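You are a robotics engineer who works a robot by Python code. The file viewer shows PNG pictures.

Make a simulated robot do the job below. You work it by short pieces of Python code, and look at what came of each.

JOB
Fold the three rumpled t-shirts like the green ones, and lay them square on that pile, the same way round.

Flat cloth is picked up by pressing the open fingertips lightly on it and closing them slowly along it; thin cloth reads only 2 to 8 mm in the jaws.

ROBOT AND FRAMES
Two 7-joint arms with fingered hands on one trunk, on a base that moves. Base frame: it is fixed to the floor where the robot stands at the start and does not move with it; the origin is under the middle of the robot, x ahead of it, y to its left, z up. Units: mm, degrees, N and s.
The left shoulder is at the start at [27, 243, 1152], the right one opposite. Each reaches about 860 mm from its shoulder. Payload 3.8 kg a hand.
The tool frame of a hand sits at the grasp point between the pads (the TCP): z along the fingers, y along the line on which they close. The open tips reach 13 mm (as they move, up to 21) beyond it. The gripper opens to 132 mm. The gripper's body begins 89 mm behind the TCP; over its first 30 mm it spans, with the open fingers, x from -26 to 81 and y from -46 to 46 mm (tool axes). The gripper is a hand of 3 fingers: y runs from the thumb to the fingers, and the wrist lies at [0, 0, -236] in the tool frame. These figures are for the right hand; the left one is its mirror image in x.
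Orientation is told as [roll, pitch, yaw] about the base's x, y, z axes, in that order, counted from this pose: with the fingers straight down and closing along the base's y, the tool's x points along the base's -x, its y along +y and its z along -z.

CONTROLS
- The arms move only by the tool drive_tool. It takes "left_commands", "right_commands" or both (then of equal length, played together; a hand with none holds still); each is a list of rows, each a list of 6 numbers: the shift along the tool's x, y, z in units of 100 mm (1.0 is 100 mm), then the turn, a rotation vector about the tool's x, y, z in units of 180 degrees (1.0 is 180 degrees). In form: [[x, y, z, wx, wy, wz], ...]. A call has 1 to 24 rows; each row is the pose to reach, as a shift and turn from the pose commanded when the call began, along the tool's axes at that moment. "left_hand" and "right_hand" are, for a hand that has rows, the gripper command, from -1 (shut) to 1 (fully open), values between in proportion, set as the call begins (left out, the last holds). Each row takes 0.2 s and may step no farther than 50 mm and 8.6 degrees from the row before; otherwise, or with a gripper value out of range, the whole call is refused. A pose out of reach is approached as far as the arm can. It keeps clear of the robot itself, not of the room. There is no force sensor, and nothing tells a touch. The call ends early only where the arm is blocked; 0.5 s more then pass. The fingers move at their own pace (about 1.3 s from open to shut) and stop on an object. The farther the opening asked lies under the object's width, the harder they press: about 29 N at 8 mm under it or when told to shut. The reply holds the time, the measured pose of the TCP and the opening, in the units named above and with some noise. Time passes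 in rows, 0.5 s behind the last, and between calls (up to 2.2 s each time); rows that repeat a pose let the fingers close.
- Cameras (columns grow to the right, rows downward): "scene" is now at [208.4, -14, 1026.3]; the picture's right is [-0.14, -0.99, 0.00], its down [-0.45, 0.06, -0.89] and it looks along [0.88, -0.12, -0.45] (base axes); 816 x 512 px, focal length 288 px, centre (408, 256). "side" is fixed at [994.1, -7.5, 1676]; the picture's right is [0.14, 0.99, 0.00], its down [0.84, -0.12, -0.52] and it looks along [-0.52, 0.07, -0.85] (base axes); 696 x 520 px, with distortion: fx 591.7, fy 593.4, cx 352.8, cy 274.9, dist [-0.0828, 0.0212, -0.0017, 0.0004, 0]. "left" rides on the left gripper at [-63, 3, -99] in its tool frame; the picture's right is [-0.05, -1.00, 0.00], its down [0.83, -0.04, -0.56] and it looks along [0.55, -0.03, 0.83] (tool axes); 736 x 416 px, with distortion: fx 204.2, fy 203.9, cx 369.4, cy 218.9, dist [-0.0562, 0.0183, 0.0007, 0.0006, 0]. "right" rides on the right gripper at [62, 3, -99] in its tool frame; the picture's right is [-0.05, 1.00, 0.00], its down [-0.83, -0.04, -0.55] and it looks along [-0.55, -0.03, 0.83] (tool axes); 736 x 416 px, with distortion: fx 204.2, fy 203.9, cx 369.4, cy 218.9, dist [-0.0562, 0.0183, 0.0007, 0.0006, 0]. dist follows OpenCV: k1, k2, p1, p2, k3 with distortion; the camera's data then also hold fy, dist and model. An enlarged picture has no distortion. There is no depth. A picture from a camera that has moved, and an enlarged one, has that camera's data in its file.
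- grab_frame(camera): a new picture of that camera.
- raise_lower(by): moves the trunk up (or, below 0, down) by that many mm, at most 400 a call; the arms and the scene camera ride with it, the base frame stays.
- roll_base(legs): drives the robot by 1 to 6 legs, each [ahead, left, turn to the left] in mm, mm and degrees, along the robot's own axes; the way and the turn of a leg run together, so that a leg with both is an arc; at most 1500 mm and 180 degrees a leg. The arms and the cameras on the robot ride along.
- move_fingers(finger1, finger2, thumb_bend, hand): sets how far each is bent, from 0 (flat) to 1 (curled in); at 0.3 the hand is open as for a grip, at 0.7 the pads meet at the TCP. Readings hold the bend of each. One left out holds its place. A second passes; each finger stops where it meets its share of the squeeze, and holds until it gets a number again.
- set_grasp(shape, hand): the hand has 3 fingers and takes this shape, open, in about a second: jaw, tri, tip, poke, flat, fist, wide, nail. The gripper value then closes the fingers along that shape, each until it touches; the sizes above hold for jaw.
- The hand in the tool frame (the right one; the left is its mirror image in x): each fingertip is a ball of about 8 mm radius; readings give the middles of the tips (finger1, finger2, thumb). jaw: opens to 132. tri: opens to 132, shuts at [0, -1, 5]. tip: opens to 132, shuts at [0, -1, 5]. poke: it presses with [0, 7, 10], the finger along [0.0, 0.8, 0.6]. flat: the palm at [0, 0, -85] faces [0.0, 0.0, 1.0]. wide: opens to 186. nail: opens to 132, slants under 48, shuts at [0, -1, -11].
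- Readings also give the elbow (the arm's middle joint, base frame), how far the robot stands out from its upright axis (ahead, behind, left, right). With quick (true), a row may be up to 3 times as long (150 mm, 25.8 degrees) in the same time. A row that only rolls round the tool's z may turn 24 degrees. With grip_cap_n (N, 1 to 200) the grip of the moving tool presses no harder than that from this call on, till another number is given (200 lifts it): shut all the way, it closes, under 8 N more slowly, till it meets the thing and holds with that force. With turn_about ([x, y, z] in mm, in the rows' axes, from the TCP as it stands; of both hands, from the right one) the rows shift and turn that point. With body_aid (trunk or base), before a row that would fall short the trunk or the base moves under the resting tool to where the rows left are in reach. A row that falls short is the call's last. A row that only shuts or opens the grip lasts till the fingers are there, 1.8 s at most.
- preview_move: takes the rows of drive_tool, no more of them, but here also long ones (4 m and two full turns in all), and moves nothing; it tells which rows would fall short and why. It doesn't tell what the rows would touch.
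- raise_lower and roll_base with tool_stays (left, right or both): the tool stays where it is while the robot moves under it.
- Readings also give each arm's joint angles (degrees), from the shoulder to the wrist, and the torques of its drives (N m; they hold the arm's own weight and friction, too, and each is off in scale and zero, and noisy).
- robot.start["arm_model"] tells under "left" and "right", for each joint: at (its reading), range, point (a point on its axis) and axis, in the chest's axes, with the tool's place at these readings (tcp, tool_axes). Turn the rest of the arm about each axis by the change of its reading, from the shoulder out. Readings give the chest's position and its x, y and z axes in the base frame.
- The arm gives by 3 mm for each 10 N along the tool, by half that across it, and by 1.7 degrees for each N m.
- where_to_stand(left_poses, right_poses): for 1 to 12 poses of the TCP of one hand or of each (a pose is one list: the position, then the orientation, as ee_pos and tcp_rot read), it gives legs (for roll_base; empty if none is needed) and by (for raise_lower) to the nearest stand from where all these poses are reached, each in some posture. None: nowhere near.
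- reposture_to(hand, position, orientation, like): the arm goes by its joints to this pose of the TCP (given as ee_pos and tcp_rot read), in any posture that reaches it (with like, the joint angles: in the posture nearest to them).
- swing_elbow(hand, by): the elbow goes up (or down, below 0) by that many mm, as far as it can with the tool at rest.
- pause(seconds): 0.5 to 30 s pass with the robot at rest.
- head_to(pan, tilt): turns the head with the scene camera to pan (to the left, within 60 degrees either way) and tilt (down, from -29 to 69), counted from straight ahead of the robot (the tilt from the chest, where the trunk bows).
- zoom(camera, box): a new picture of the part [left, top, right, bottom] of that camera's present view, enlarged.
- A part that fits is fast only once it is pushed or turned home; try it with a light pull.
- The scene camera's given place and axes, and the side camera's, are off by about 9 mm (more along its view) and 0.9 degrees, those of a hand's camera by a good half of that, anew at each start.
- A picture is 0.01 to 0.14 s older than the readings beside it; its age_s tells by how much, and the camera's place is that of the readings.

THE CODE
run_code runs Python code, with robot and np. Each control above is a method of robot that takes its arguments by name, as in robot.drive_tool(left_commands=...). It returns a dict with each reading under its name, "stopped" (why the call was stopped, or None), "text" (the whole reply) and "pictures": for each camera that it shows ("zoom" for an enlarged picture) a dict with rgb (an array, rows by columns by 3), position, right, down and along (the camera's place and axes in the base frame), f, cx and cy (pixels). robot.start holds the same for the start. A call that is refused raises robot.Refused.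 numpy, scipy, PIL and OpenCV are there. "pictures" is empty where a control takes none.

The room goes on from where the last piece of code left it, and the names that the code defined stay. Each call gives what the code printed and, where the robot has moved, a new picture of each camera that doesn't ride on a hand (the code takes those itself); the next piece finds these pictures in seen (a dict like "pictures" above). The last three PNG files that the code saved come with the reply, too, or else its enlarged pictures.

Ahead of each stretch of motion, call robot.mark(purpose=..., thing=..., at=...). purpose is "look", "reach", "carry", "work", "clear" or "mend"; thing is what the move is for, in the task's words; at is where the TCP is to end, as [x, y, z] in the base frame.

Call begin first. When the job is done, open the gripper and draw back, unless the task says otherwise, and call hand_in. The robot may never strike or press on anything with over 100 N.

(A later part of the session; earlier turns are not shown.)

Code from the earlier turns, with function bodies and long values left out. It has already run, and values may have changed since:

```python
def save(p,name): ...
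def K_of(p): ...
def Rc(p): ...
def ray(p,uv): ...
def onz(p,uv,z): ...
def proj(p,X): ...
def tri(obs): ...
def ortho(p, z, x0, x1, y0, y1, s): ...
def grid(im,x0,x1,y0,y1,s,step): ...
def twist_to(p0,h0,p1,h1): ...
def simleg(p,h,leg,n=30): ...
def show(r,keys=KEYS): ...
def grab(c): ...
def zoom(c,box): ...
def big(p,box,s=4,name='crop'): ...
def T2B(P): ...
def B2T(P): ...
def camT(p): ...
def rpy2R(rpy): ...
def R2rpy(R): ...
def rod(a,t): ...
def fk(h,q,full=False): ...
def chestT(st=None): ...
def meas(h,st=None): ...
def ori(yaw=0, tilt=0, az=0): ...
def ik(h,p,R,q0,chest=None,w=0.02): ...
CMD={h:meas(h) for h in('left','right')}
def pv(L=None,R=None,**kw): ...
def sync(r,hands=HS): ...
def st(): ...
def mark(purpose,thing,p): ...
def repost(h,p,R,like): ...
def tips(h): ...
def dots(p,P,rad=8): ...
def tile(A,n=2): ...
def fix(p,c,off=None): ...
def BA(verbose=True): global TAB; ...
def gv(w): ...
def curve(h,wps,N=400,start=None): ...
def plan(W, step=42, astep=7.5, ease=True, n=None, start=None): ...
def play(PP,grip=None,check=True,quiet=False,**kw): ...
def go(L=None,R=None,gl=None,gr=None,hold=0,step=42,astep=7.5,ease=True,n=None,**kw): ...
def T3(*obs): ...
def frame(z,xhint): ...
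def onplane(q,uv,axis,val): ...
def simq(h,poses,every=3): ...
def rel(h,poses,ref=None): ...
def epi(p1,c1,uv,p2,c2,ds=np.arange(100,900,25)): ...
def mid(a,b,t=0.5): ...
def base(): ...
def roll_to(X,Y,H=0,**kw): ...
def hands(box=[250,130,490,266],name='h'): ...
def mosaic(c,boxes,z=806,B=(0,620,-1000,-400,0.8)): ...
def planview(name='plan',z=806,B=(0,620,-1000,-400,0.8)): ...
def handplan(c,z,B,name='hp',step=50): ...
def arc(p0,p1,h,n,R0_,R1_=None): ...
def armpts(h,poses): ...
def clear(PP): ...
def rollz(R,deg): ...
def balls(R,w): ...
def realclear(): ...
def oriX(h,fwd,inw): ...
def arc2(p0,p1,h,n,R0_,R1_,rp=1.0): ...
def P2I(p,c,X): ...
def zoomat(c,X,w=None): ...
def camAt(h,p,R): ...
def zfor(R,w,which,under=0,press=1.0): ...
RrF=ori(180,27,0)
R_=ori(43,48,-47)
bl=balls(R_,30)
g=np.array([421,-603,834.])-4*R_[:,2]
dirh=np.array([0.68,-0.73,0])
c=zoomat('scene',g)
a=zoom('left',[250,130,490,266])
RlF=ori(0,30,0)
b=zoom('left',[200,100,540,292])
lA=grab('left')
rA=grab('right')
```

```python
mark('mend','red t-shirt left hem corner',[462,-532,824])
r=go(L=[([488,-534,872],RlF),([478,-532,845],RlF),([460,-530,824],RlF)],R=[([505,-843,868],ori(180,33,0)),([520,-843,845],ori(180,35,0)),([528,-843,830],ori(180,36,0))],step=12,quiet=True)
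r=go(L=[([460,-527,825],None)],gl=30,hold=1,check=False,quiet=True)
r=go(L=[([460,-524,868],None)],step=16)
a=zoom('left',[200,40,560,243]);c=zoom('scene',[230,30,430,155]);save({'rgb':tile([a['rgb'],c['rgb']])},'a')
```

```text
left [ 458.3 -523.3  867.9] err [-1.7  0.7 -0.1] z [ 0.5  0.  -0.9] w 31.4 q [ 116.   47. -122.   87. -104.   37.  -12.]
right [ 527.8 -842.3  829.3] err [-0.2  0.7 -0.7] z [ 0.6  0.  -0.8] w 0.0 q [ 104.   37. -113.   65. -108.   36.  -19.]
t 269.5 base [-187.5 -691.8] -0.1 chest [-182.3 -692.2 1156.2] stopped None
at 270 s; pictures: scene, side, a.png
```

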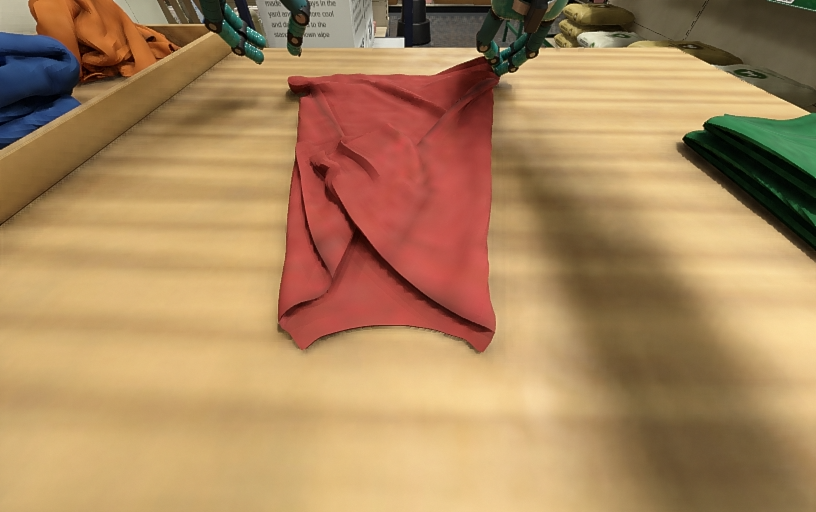

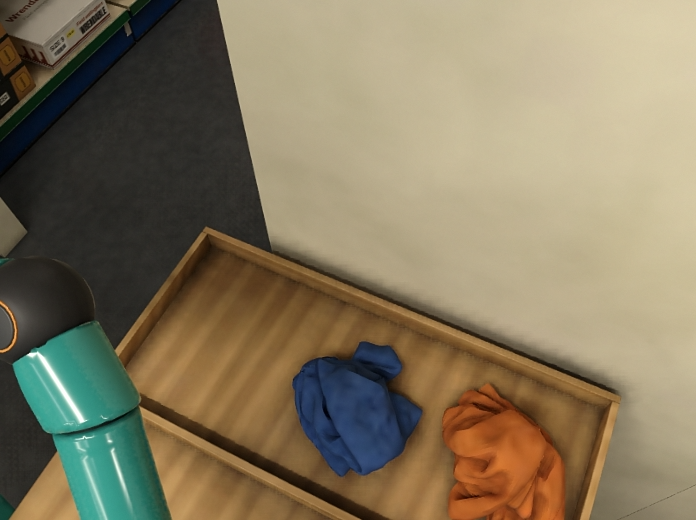

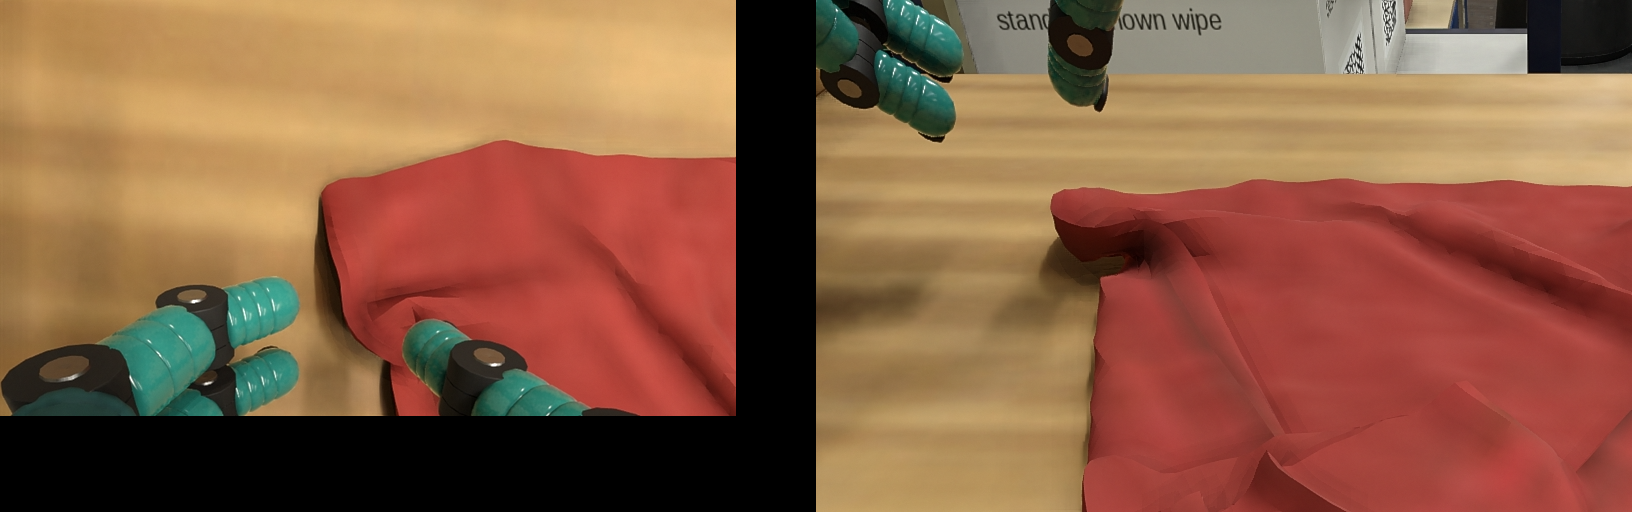

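```python
print(onz(fix(a,'left'),[(325,190),(503,141),(735,158),(345,320),(392,400)],815),onz(fix(seen['scene'],'scene'),[(305,350),(482,352),(280,322),(495,330)],806))
print(T3((a,'left',(326,188)),(c,'scene',(238,200))))
planview()
```

```text
[[ 522.1 -513.4  815. ]
 [ 546.2 -585.9  815. ]
 [ 545.2 -684.9  815. ]
 [ 469.4 -524.2  815. ]
 [ 436.6 -545.7  815. ]] [[  74.9 -629.7  806. ]
 [  73.3 -740.1  806. ]
 [  94.3 -608.5  806. ]
 [  88.  -751.1  806. ]]
(array([ 520.1, -508.5,  816.1]), [14.6, 15.2])
at 270 s; pictures: plan.png
```

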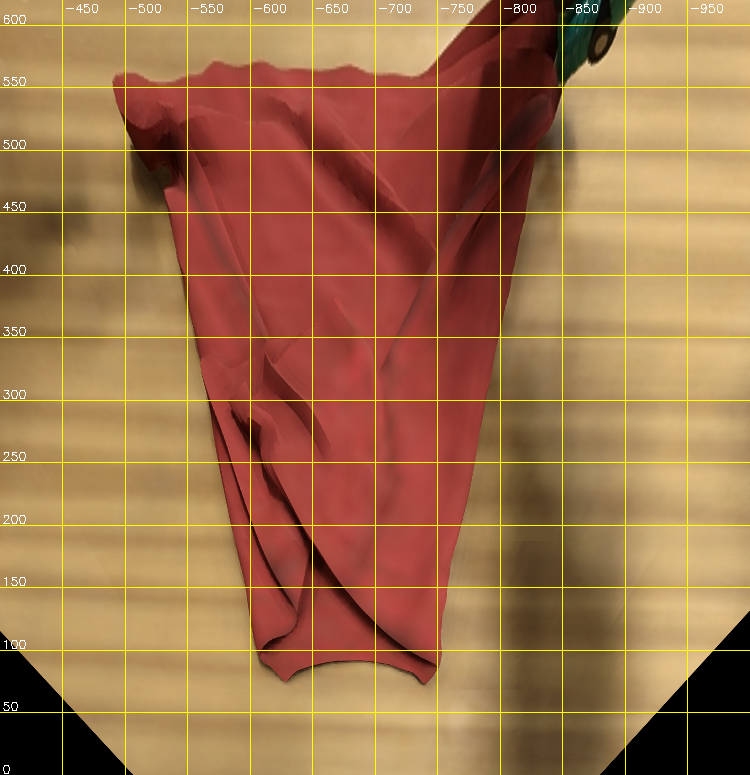

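```python
R_=rollz(ori(0,30,0),15);bl=balls(R_,32);print(bl)
g=np.array([503,-529,zfor(R_,32,'f',0,-0.5)]);print(g)
mark('mend','red t-shirt left hem corner',g)
r=go(L=[(g+[-3,1,32],R_),(g,R_)],gl=32,step=18,quiet=True)
a=zoom('left',[250,130,490,266])
r=go(L=[(g+[0,-7,0],None)],gl=0,n=2,hold=3,check=False,grip_cap_n=7)
b=zoom('left',[250,130,490,266]);save({'rgb':np.hstack([a['rgb'],b['rgb']])},'h')
```

```text
[[ -2.2  26.3  -7. ]
 [ 17.9  20.1   4.6]
 [ -3.6 -24.1  -6.7]]
[ 503. -529.  816.]
left [ 502.9 -534.8  818.4] err [-0.1  1.2  2.4] z [ 0.5  0.  -0.9] w 2.7 q [ 108.   37. -122.   68.  -96.   33.  -37.]
right [ 527.4 -842.   829.3] err [-0.6  1.  -0.7] z [ 0.6 -0.  -0.8] w 0.0 q [ 104.   37. -113.   65. -108.   36.  -19.]
t 272.8 base [-187.5 -691.8] -0.1 chest [-182.7 -692.3 1155.2] stopped None
at 273 s; pictures: scene, side, h.png
```

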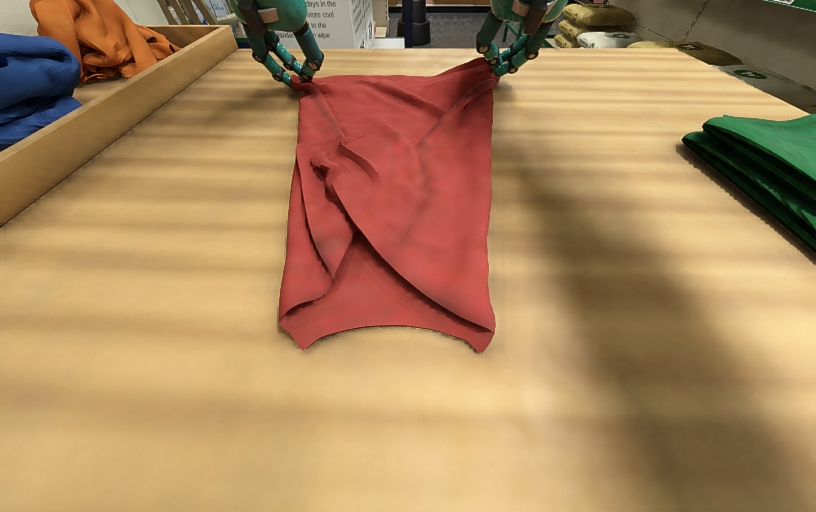

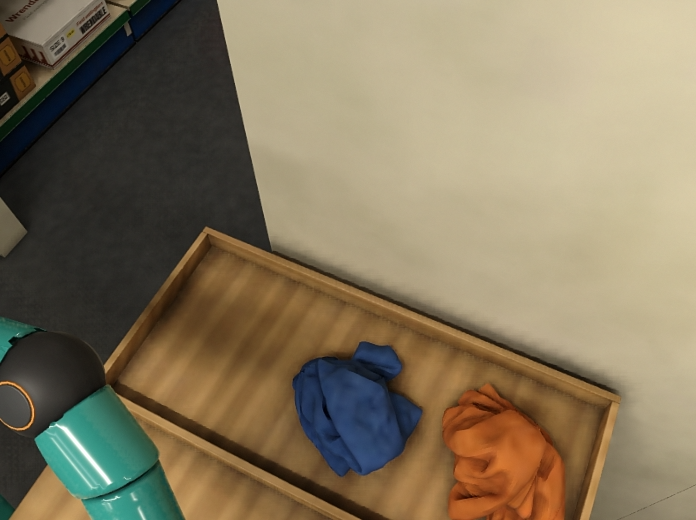

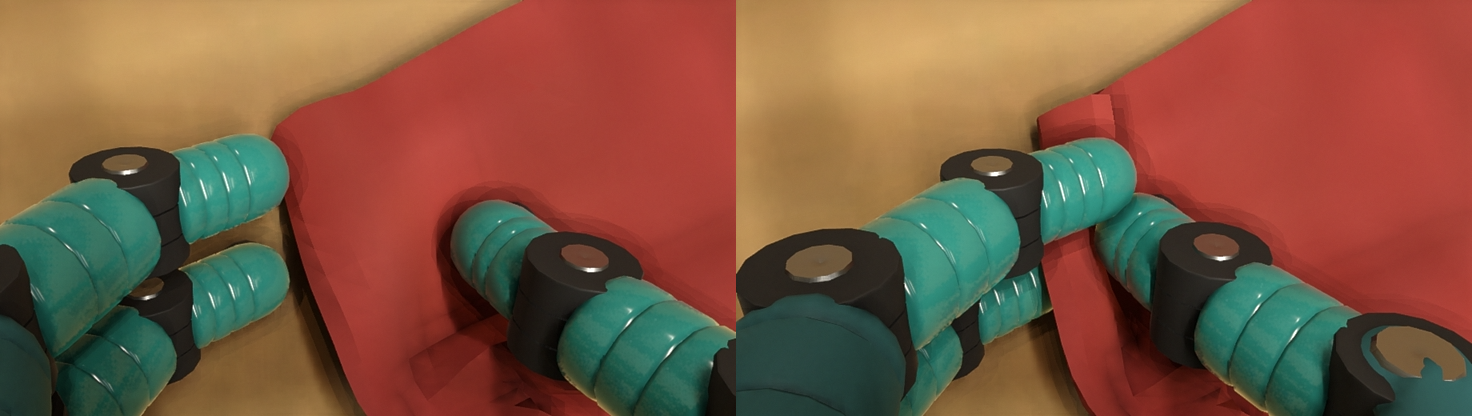

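```python
RlH=ori(0,50,0);RrH=ori(180,50,0);Ym=-690
path=[(490,930,.2),(400,1100,.6),(290,1250,.9),(225,1315,1)]
mark('mend','red t-shirt',[130,Ym+152,1290])
r=go(L=[([x-22*(1-t),Ym+152,z-25*t],mid(CMD['left'][1],RlH,t)) for x,z,t in path],R=[([x,Ym-152,z],mid(CMD['right'][1],RrH,t)) for x,z,t in path],gl=0,gr=0,step=36,grip_cap_n=14,quiet=True)
r=roll_to(-280,-690,0)
lA=grab('left');rA=grab('right');save({'rgb':np.vstack([lA['rgb'],rA['rgb']])},'z2')
```

```text
[]
left [ 131.1 -537.1 1288.8] err [0. 0. 0.] z [ 0.8  0.  -0.7] w 0.0 q [152.  79. -82. 128. -85.  89.  -9.]
right [ 133.4 -839.3 1315.6] err [0. 0. 0.] z [ 0.8  0.  -0.6] w 0.0 q [152.  77. -79. 122. -84.  91. -12.]
t 279.4 base [-282.3 -691.6] -0.3 chest [-273.4 -691.4 1156.6] stopped None
at 281 s; pictures: scene, side, z2.png
```

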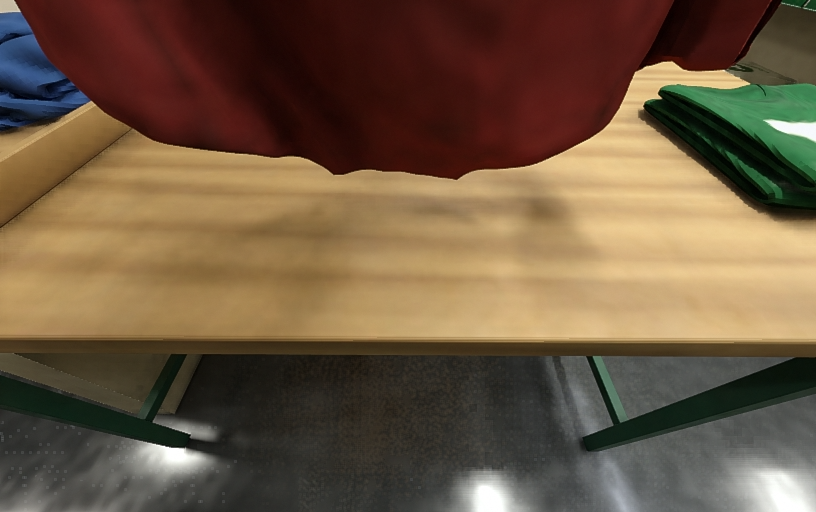

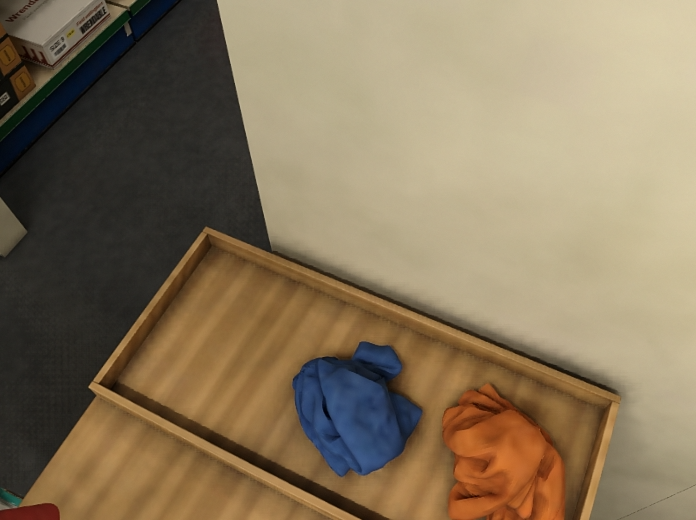

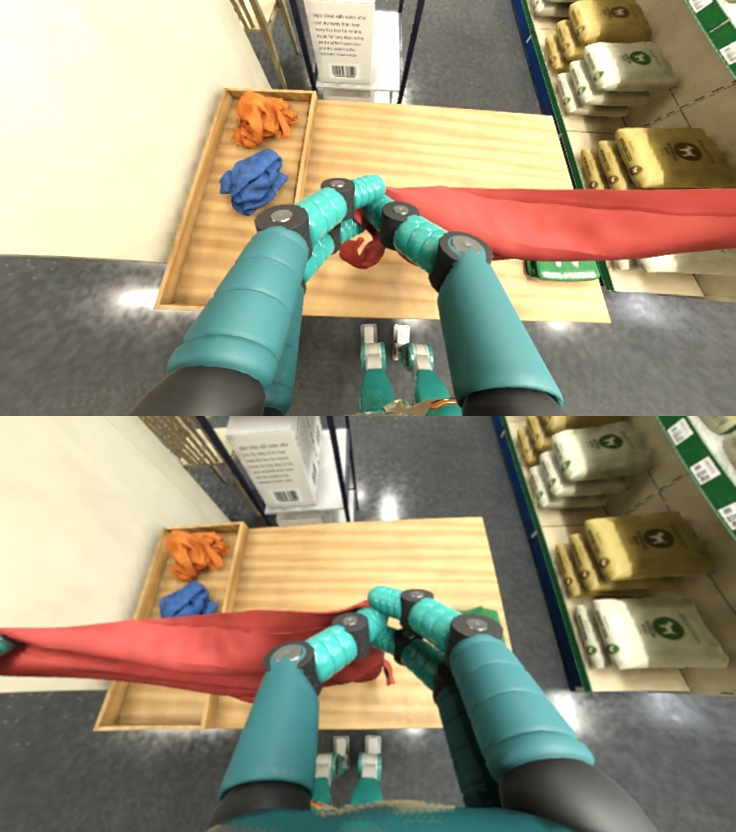

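```python
mark('work','red t-shirt',[482,Ym-152,830])
path=[(70,1308),(40,1280),(62,1245),(135,1180),(215,1105)]
r=go(L=[([x,Ym+152,z-25],RlH) for x,z in path],R=[([x,Ym-152,z],RrH) for x,z in path],step=24,quiet=True)
r=roll_to(-245,-690,0)
RlF=ori(0,38,0);RrF=ori(180,38,0)
path=[(300,1030,.3),(390,935,.6),(458,858,.9),(484,829,1)]
r=go(L=[([x-25*t,Ym+152,z-25*(1-t)],mid(RlH,RlF,t)) for x,z,t in path],R=[([x,Ym-152,z],mid(RrH,RrF,t)) for x,z,t in path],step=28)
planview(B=(-20,560,-1000,-400,0.8))
```

```text
Traceback (most recent call last):
  File "code107", line 4, in <module>
    r=go(L=[([x,Ym+152,z-25],RlH) for x,z in path],R=[([x,Ym-152,z],RrH) for x,z in path],step=24,quiet=True)
  File "code18", line 53, in go
    return play(PP,g,**kw)
  File "code18", line 30, in play
    if 'fall short' in t: raise RuntimeError(t)
                          ^^^^^^^^^^^^^^^^^^^^^
RuntimeError: left hand would fall short: row 7, 8, 9, 10, 11, 12, 13 (row 7: joint 4, 6 at its end (1 is at the shoulder); short by 24.0 mm and 0.0 degrees; another posture of the arm reaches the last pose; with body_aid the robot looks for a place from which the rows are in reach)
left fingertips at the last pose, as now bent (base frame): [[924.0, -288.0, 1086.0], [910.0, -296.0, 1067.0], [922.0, -297.0, 1078.0]]
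right fingertips at the last pose, as now bent (base frame): [[1178.0, -458.0, 1111.0], [1167.0, -470.0, 1094.0], [1169.0, -463.0, 1103.0]]
at 281 s; pictures: scene, side
```

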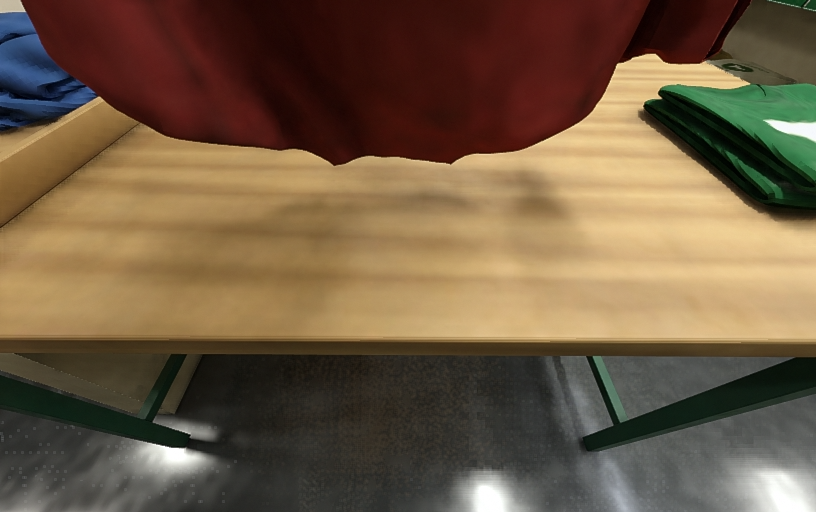

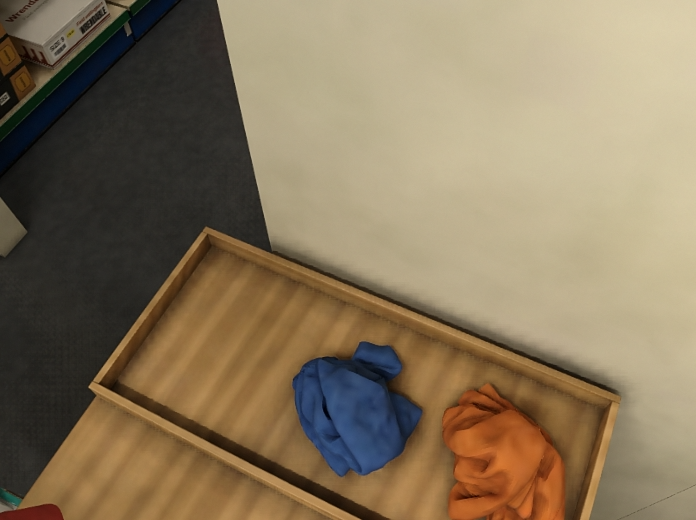

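```python
def okp(L=None,R=None):
    a={}
    for h,P in(('left',L),('right',R)):
        if P:
            idx=np.unique(np.linspace(0,len(P)-1,min(len(P),24)).round().astype(int));a[h+'_commands']=rel(h,[P[i] for i in idx])
    return 'fall short' not in robot.preview_move(**a)['text']
path=[(70,1308,.7),(40,1280,1),(62,1245,1),(135,1180,.6),(215,1105,0)]
best=None
for tilt,az in[(45,25),(40,35),(48,45),(35,25),(55,55)]:
    a_,b_=ori(0,tilt,-az),ori(180,tilt,az)
    PP=plan({'left':[([x,Ym+152,z-25],mid(RlH,a_,t)) for x,z,t in path],'right':[([x,Ym-152,z],mid(RrH,b_,t)) for x,z,t in path]},step=24)
    if okp(PP['left'],PP['right']): best=PP;print(tilt,az);break
if best:
    r=play(best,quiet=True)
    r=roll_to(-245,-690,0)
    RlF=ori(0,38,0);RrF=ori(180,38,0)
    path=[(300,1030,.3),(390,935,.6),(458,858,.9),(484,829,1)]
    r=go(L=[([x-25*t,Ym+152,z-25*(1-t)],mid(RlH,RlF,t)) for x,z,t in path],R=[([x,Ym-152,z],mid(RrH,RrF,t)) for x,z,t in path],step=28)
    planview(B=(-20,560,-1000,-400,0.8))
```

```text
45 25
[]
left [ 250.4 -532.7 1082.1] err [0. 0. 0.] z [ 0.8  0.  -0.6] w 0.0 q [  94.   68.  -61.  136. -128.   91.   -2.]
right [ 251.2 -837.8 1105.2] err [0. 0. 0.] z [ 0.8  0.  -0.6] w 0.0 q [ 120.   72.  -87.  135. -121.   78.    5.]
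t 290.9 base [-249.  -685.1] 0.0 chest [-243.8 -689.6 1160.7] stopped None
left [ 458.8 -537.4  828.2] err [-0.2  0.6 -0.8] z [ 0.6  0.  -0.8] w 0.0 q [  82.   40.  -74.   70. -134.   54.  -28.]
right [ 484.3 -841.6  828.9] err [ 0.3  0.4 -0.1] z [ 0.6 -0.  -0.8] w 0.0 q [  93.   37.  -96.   61. -119.   42.  -25.]
t 294.7 base [-248.9 -685.1] 0.1 chest [-242.2 -689.7 1161.1] stopped None
at 295 s; pictures: scene, side, plan.png
```

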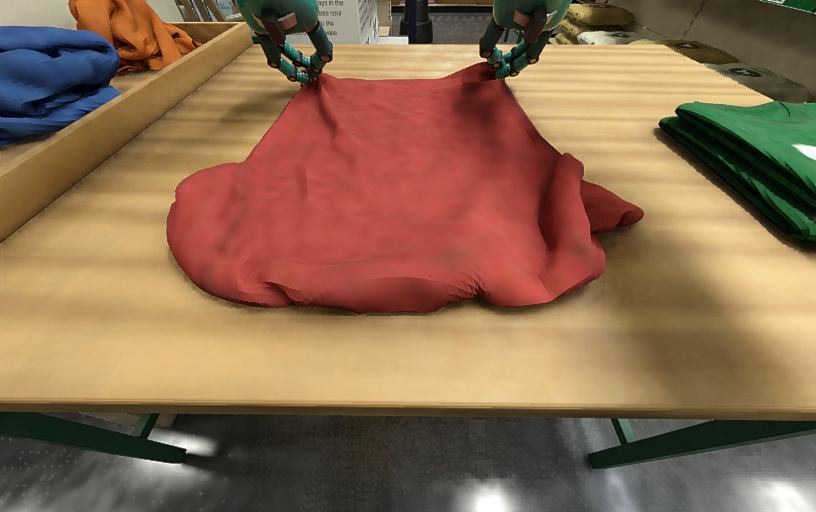

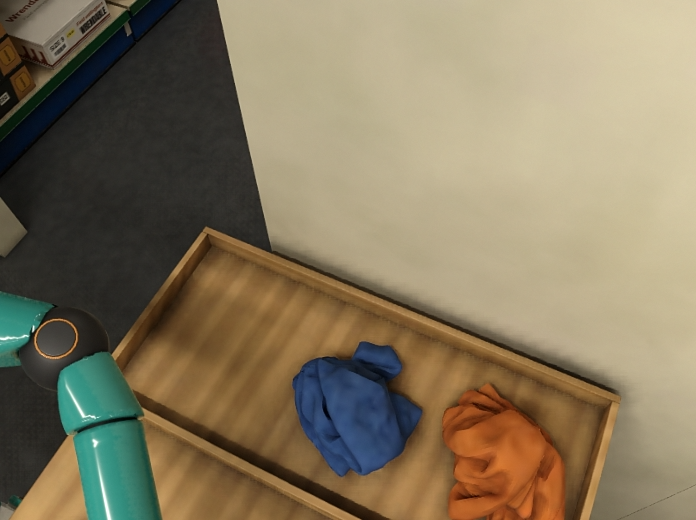

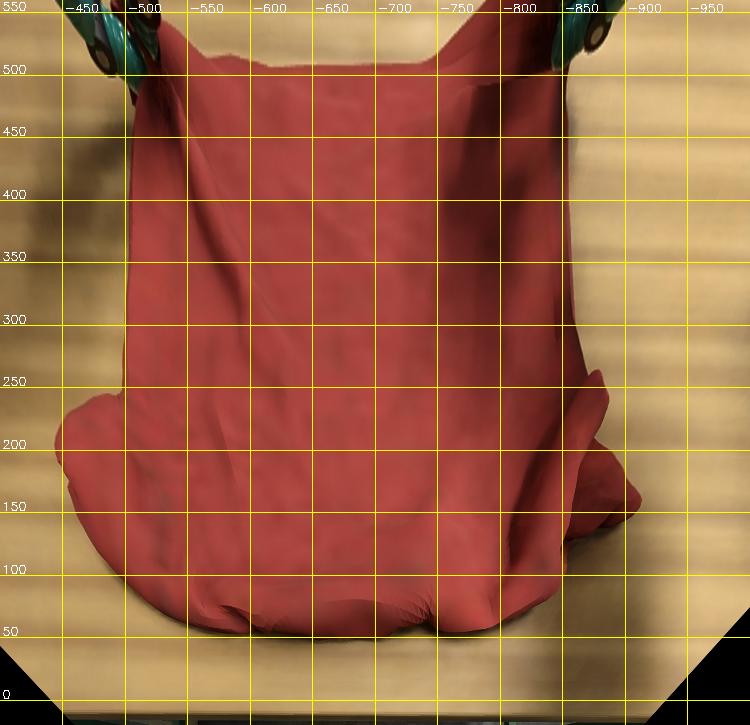

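```python
path=[(440,930,.2),(340,1100,.6),(230,1250,.9),(165,1320,1)]
mark('mend','red t-shirt collar',[-25,Ym-152,1262])
r=go(L=[([x-22*(1-t),Ym+152,z-25*t],mid(RlF,RlH,t)) for x,z,t in path],R=[([x,Ym-152,z],mid(RrF,RrH,t)) for x,z,t in path],step=36,quiet=True)
r=roll_to(-352,-688,0)
a_,b_=ori(0,45,-25),ori(180,45,25)
path=[(5,1320,.7),(-28,1318,1)]
r=go(L=[([x,Ym+152,z-25],mid(RlH,a_,t)) for x,z,t in path],R=[([x,Ym-152,z],mid(RrH,b_,t)) for x,z,t in path],step=16)
lA=grab('left');rA=grab('right');save({'rgb':np.vstack([lA['rgb'],rA['rgb']])},'z2')
```

```text
[]
left [  63.2 -542.9 1293.1] err [0. 0. 0.] z [ 0.8 -0.  -0.7] w 0.0 q [128.  73. -54. 127. -90. 102.  -8.]
right [  63.8 -845.9 1319.4] err [0. 0. 0.] z [ 0.8  0.  -0.6] w 0.0 q [146.  77. -74. 123. -85.  93. -12.]
t 301.1 base [-351.  -693.5] 0.2 chest [-348.1 -692.3 1163.1] stopped None
left [ -29.9 -537.7 1293.6] err [-1.9  0.3  0.6] z [ 0.6 -0.3 -0.7] w 0.0 q [123.  88. -38. 133. -67.  90.  -5.]
right [ -30.2 -842.  1317.7] err [-2.2  0.  -0.3] z [ 0.6  0.3 -0.7] w 0.0 q [145.  91. -63. 129. -63.  85.  -9.]
t 303.5 base [-351.2 -693.4] 0.2 chest [-347.9 -693.  1162.6] stopped None
at 305 s; pictures: scene, side, z2.png
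```

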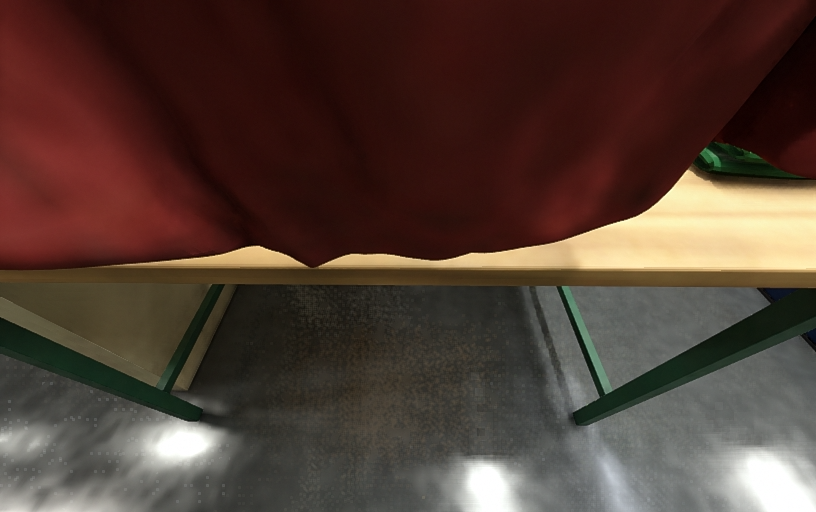

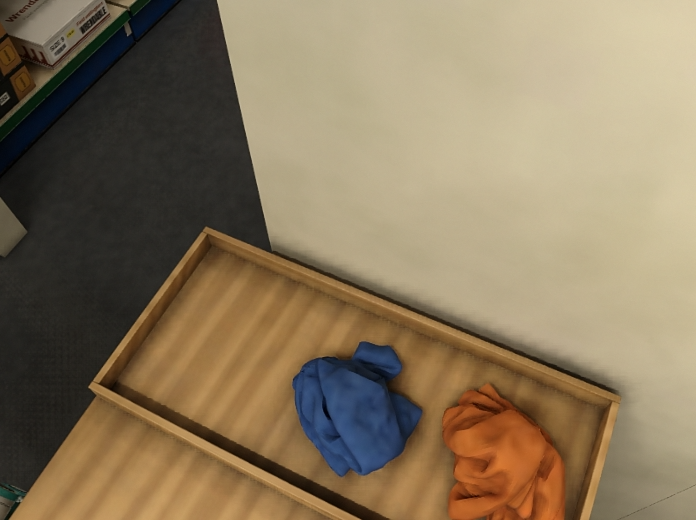

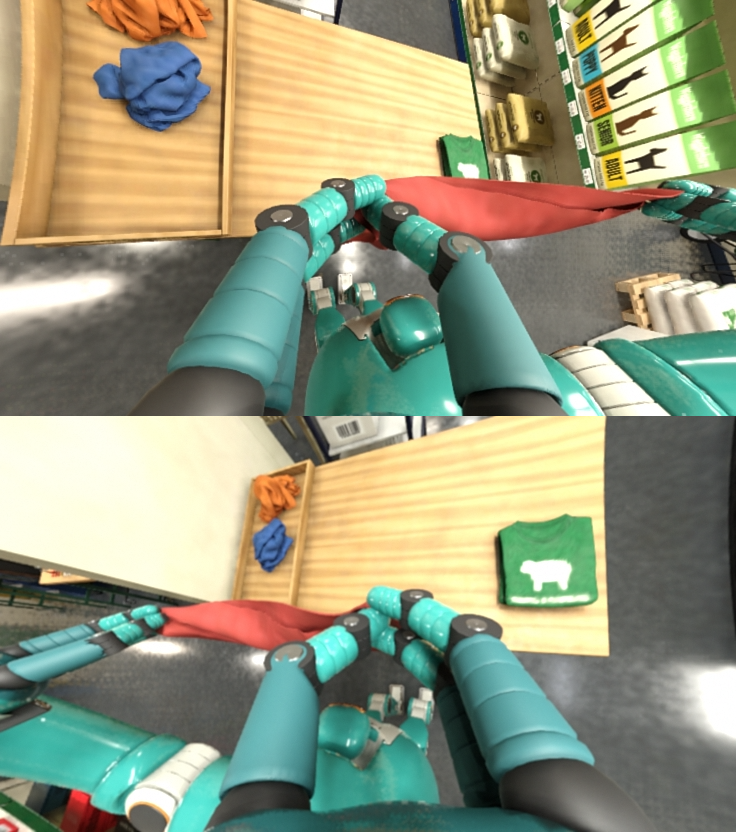

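```python
import inspect
print(st())
s=grab('scene'); d=grab('side')
save(s,'s.png'); save(d,'d.png')
```

```text
left [ -29.9 -537.7 1293.6] err [-1.9  0.3  0.6] z [ 0.6 -0.3 -0.7] w 0.0 q [123.  88. -38. 133. -67.  90.  -5.]
right [ -30.2 -842.  1317.7] err [-2.2  0.  -0.3] z [ 0.6  0.3 -0.7] w 0.0 q [145.  91. -63. 129. -63.  85.  -9.]
t 303.5 base [-351.2 -693.4] 0.2 chest [-347.9 -693.  1162.6] stopped None
None
at 307 s; pictures: s.png.png, d.png.png
```

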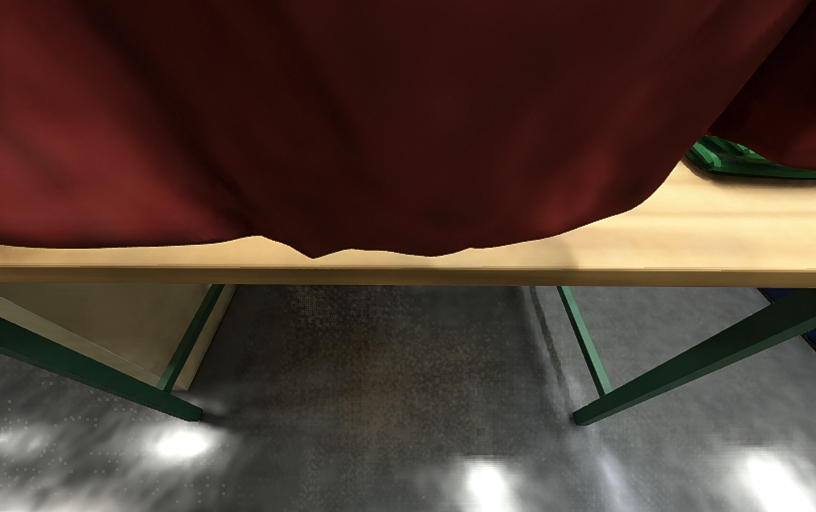

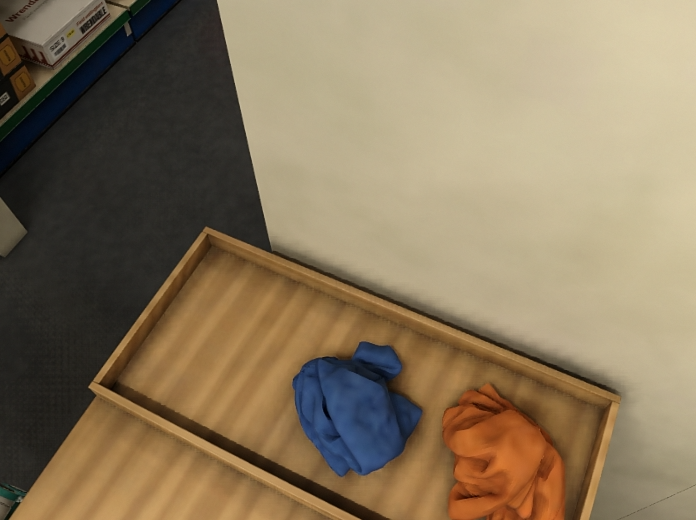

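```python
q=fix(s,'scene');print(q['position'] if 'position' in q else q.keys())
for uv in [(313,258),(432,257),(100,247),(640,205)]:
    print(uv,[np.round(onplane(q,uv,0,x)) for x in(-45,-25,-5,15)])
l=grab('left');r_=grab('right');save(l,'l');save(r_,'r')
```

```text
[-157.6 -694.7  991.3]
(313, 258) [array([ -45., -636.,  857.]), array([ -25., -625.,  834.]), array([  -5., -615.,  810.]), array([  15., -604.,  786.])]
(432, 257) [array([ -45., -708.,  858.]), array([ -25., -710.,  835.]), array([  -5., -713.,  811.]), array([  15., -715.,  787.])]
(100, 247) [array([ -45., -513.,  868.]), array([ -25., -481.,  846.]), array([  -5., -449.,  824.]), array([  15., -417.,  802.])]
(640, 205) [array([ -45., -809.,  898.]), array([ -25., -829.,  882.]), array([  -5., -850.,  865.]), array([  15., -870.,  849.])]
at 307 s; pictures: l.png, r.png
```

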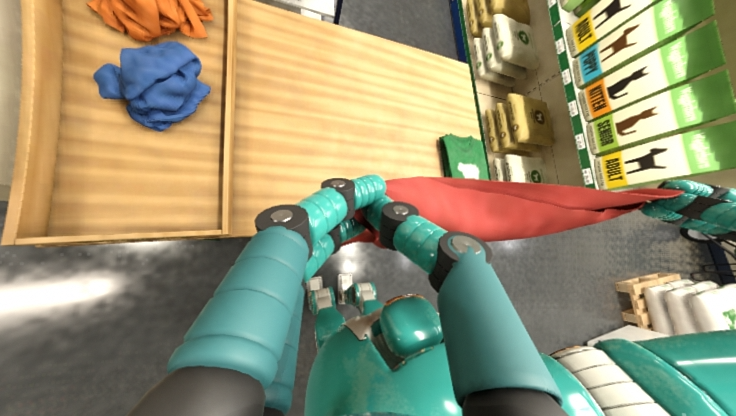

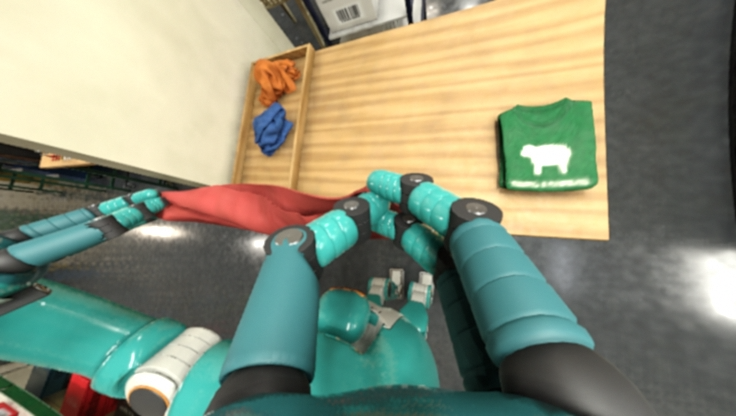

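```python
pl,Rl=CMD['left'];pr,Rr=CMD['right']
print(pl,pr)
yl,yr=pl[1],pr[1]
path=[(-25,1262),(30,1232),(115,1170),(205,1100)]
Ls=[((x-5*i,yl,z-24+2*i),mid(a_,RlH,(i+1)/4)) for i,(x,z) in enumerate(path)]
Rs=[((x,yr,z),mid(b_,RrH,(i+1)/4)) for i,(x,z) in enumerate(path)]
print(np.round(RlH,2),np.round(RrH,2),np.round(RlF,2),np.round(RrF,2))
mark('mend','red t-shirt',(205,yr,1100))
go(L=Ls,R=Rs,step=32)
s=grab('scene');save(s,'s')
```

```text
[ -28. -538. 1293.] [ -28. -842. 1318.]
[[-0.6  0.   0.8]
 [ 0.   1.   0. ]
 [-0.8  0.  -0.6]] [[ 0.6 -0.   0.8]
 [-0.  -1.   0. ]
 [ 0.8 -0.  -0.6]] [[-0.8  0.   0.6]
 [ 0.   1.   0. ]
 [-0.6  0.  -0.8]] [[ 0.8 -0.   0.6]
 [-0.  -1.   0. ]
 [ 0.6 -0.  -0.8]]
left [ 189.  -536.7 1081.8] err [-1.   1.3 -0.2] z [ 0.8 -0.  -0.7] w 0.0 q [  94.   67.  -62.  127. -129.   86.   -8.]
right [ 202.3 -842.5 1100.5] err [-2.7 -0.5  0.5] z [ 0.8  0.  -0.6] w 0.0 q [ 118.   70.  -89.  124. -122.   72.   -1.]
t 309.4 base [-351.2 -693.4] 0.2 chest [-347.6 -693.1 1162.1] stopped None
at 310 s; pictures: scene, side, s.png
```

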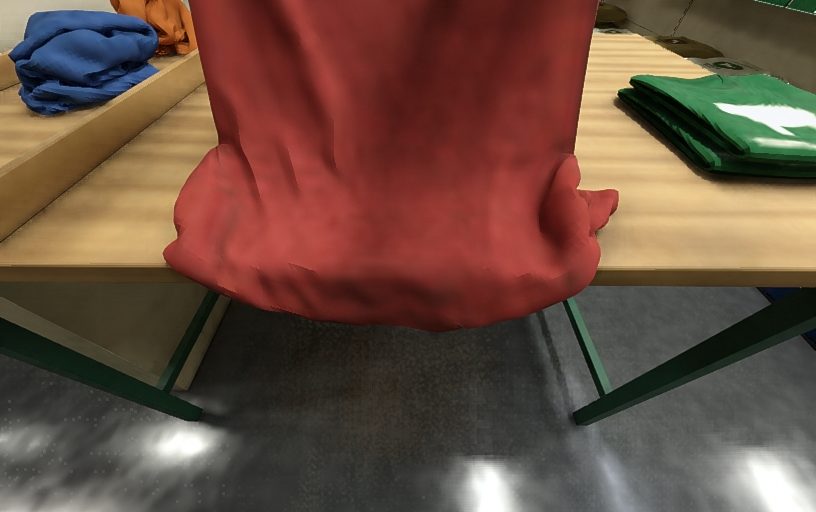

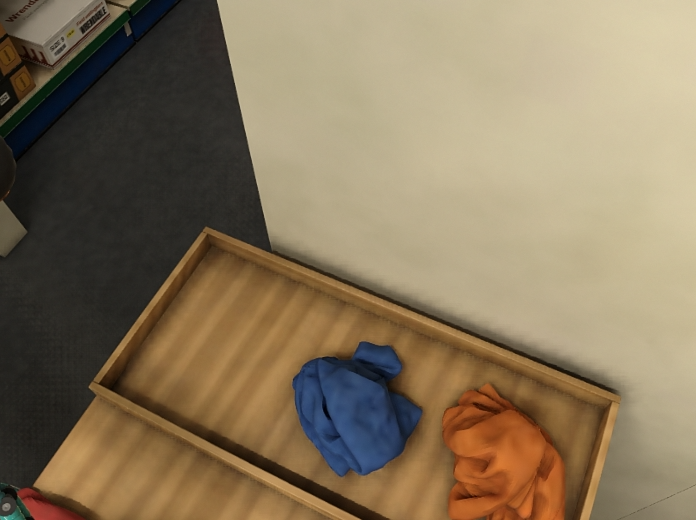

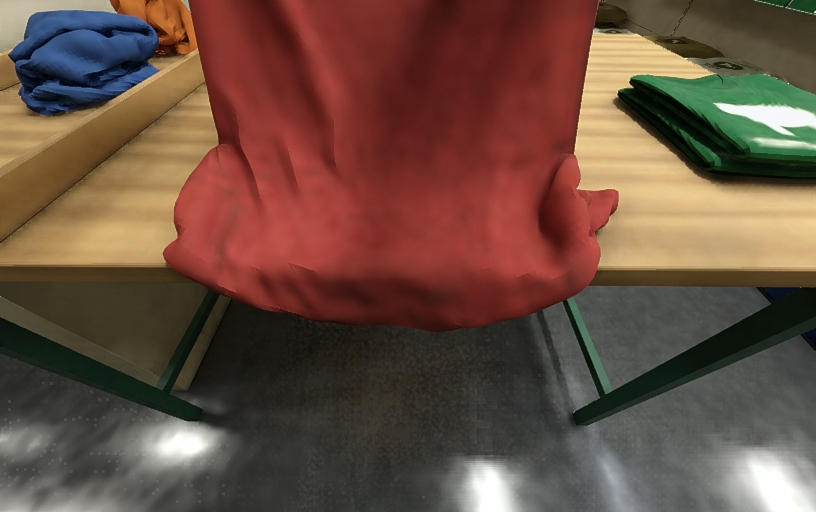

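```python
mark('mend','red t-shirt',(484,yr,829))
roll_to(-245,-690,0,tool_stays='both')
path=[(300,1025),(390,930),(458,856),(484,829)]
Ls=[((x-20,yl,z-[14,8,3,0][i]),mid(RlH,RlF,(i+1)/4)) for i,(x,z) in enumerate(path)]
Rs=[((x,yr,z),mid(RrH,RrF,(i+1)/4)) for i,(x,z) in enumerate(path)]
print(zfor(RlF,0,'all'),zfor(RrF,0,'all'))
go(L=Ls,R=Rs,step=32)
planview(B=(-20,560,-1000,-400,0.8))
```

```text
['cut short: leg 1']
left [ 188.9 -535.8 1080.7] err [0. 0. 0.] z [ 0.8  0.  -0.7] w 0.0 q [  94.   69.  -60.  142. -126.   95.    3.]
right [ 202.9 -843.  1101.1] err [0. 0. 0.] z [ 0.8  0.  -0.6] w 0.0 q [ 121.   73.  -89.  139. -121.   79.    9.]
t 312.4 base [-270.3 -690.6] 0.0 chest [-274.4 -691.8 1164. ] stopped None
818.8279914719415 818.8279914719415
left [ 464.7 -537.2  830.3] err [0.7 0.8 1.3] z [ 0.6  0.  -0.8] w 0.0 q [  83.   34.  -74.   55. -129.   50.  -37.]
right [ 483.2 -841.3  827.6] err [-0.8  0.7 -1.4] z [ 0.6  0.  -0.8] w 0.0 q [  92.   30.  -96.   46. -110.   38.  -37.]
t 316.2 base [-270.3 -690.6] 0.0 chest [-274.6 -691.9 1164.4] stopped None
at 316 s; pictures: scene, side, plan.png
```

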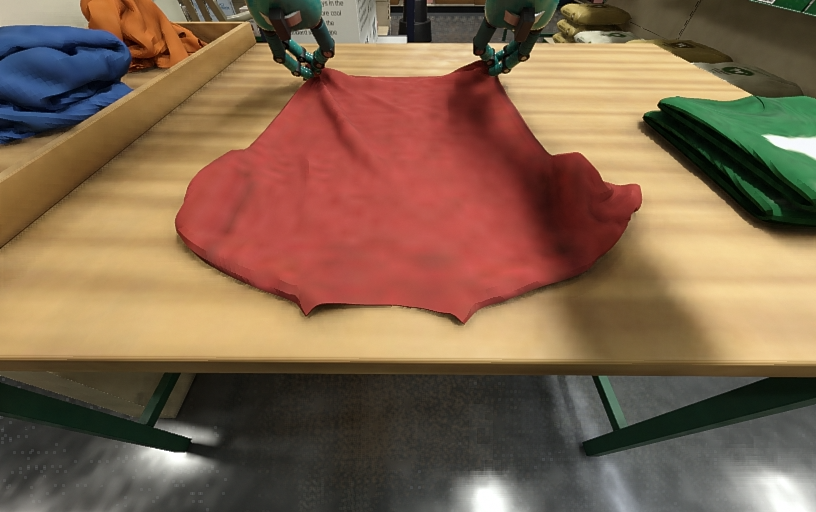

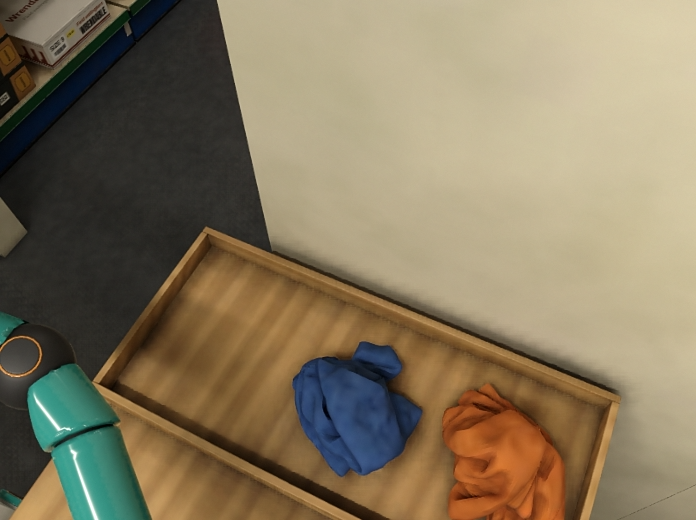

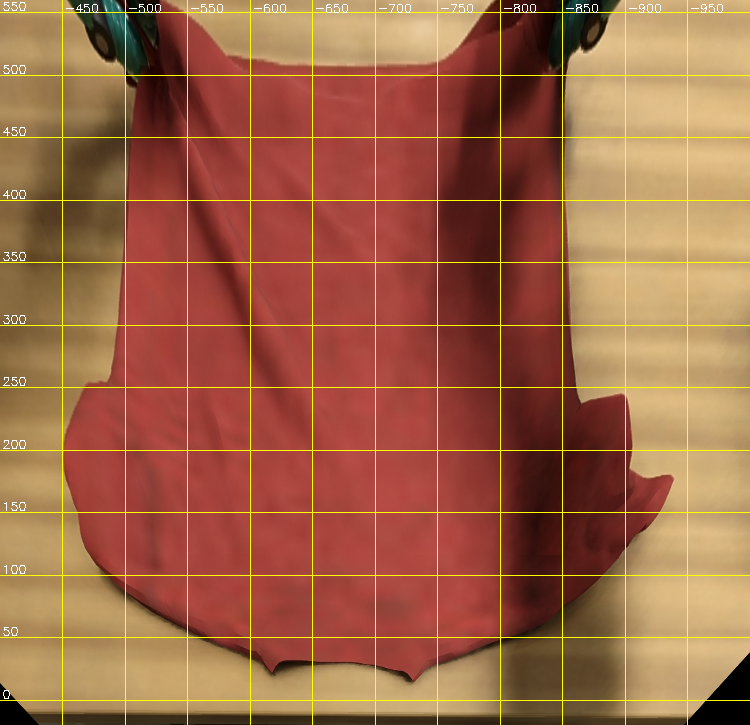

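```python
l=grab('left');r_=grab('right')
save({'rgb':np.vstack([l['rgb'],r_['rgb']])},'lr')
a=zoom('scene',[160,130,330,280]);b=zoom('scene',[500,130,670,280])
save({'rgb':np.hstack([a['rgb'],b['rgb']])},'sl')
a=zoom('scene',[260,30,400,120]);b=zoom('scene',[420,30,560,120])
save({'rgb':np.hstack([a['rgb'],b['rgb']])},'hm')
print(tips('left'),tips('right'))
```

```text
[[ 478.  -538.   832.9]
 [ 459.4 -529.4  817.9]
 [ 467.8 -540.2  826. ]] [[ 496.1 -842.   831.2]
 [ 476.  -838.2  816.8]
 [ 484.9 -838.6  825.5]]
at 316 s; pictures: lr.png, sl.png, hm.png
```

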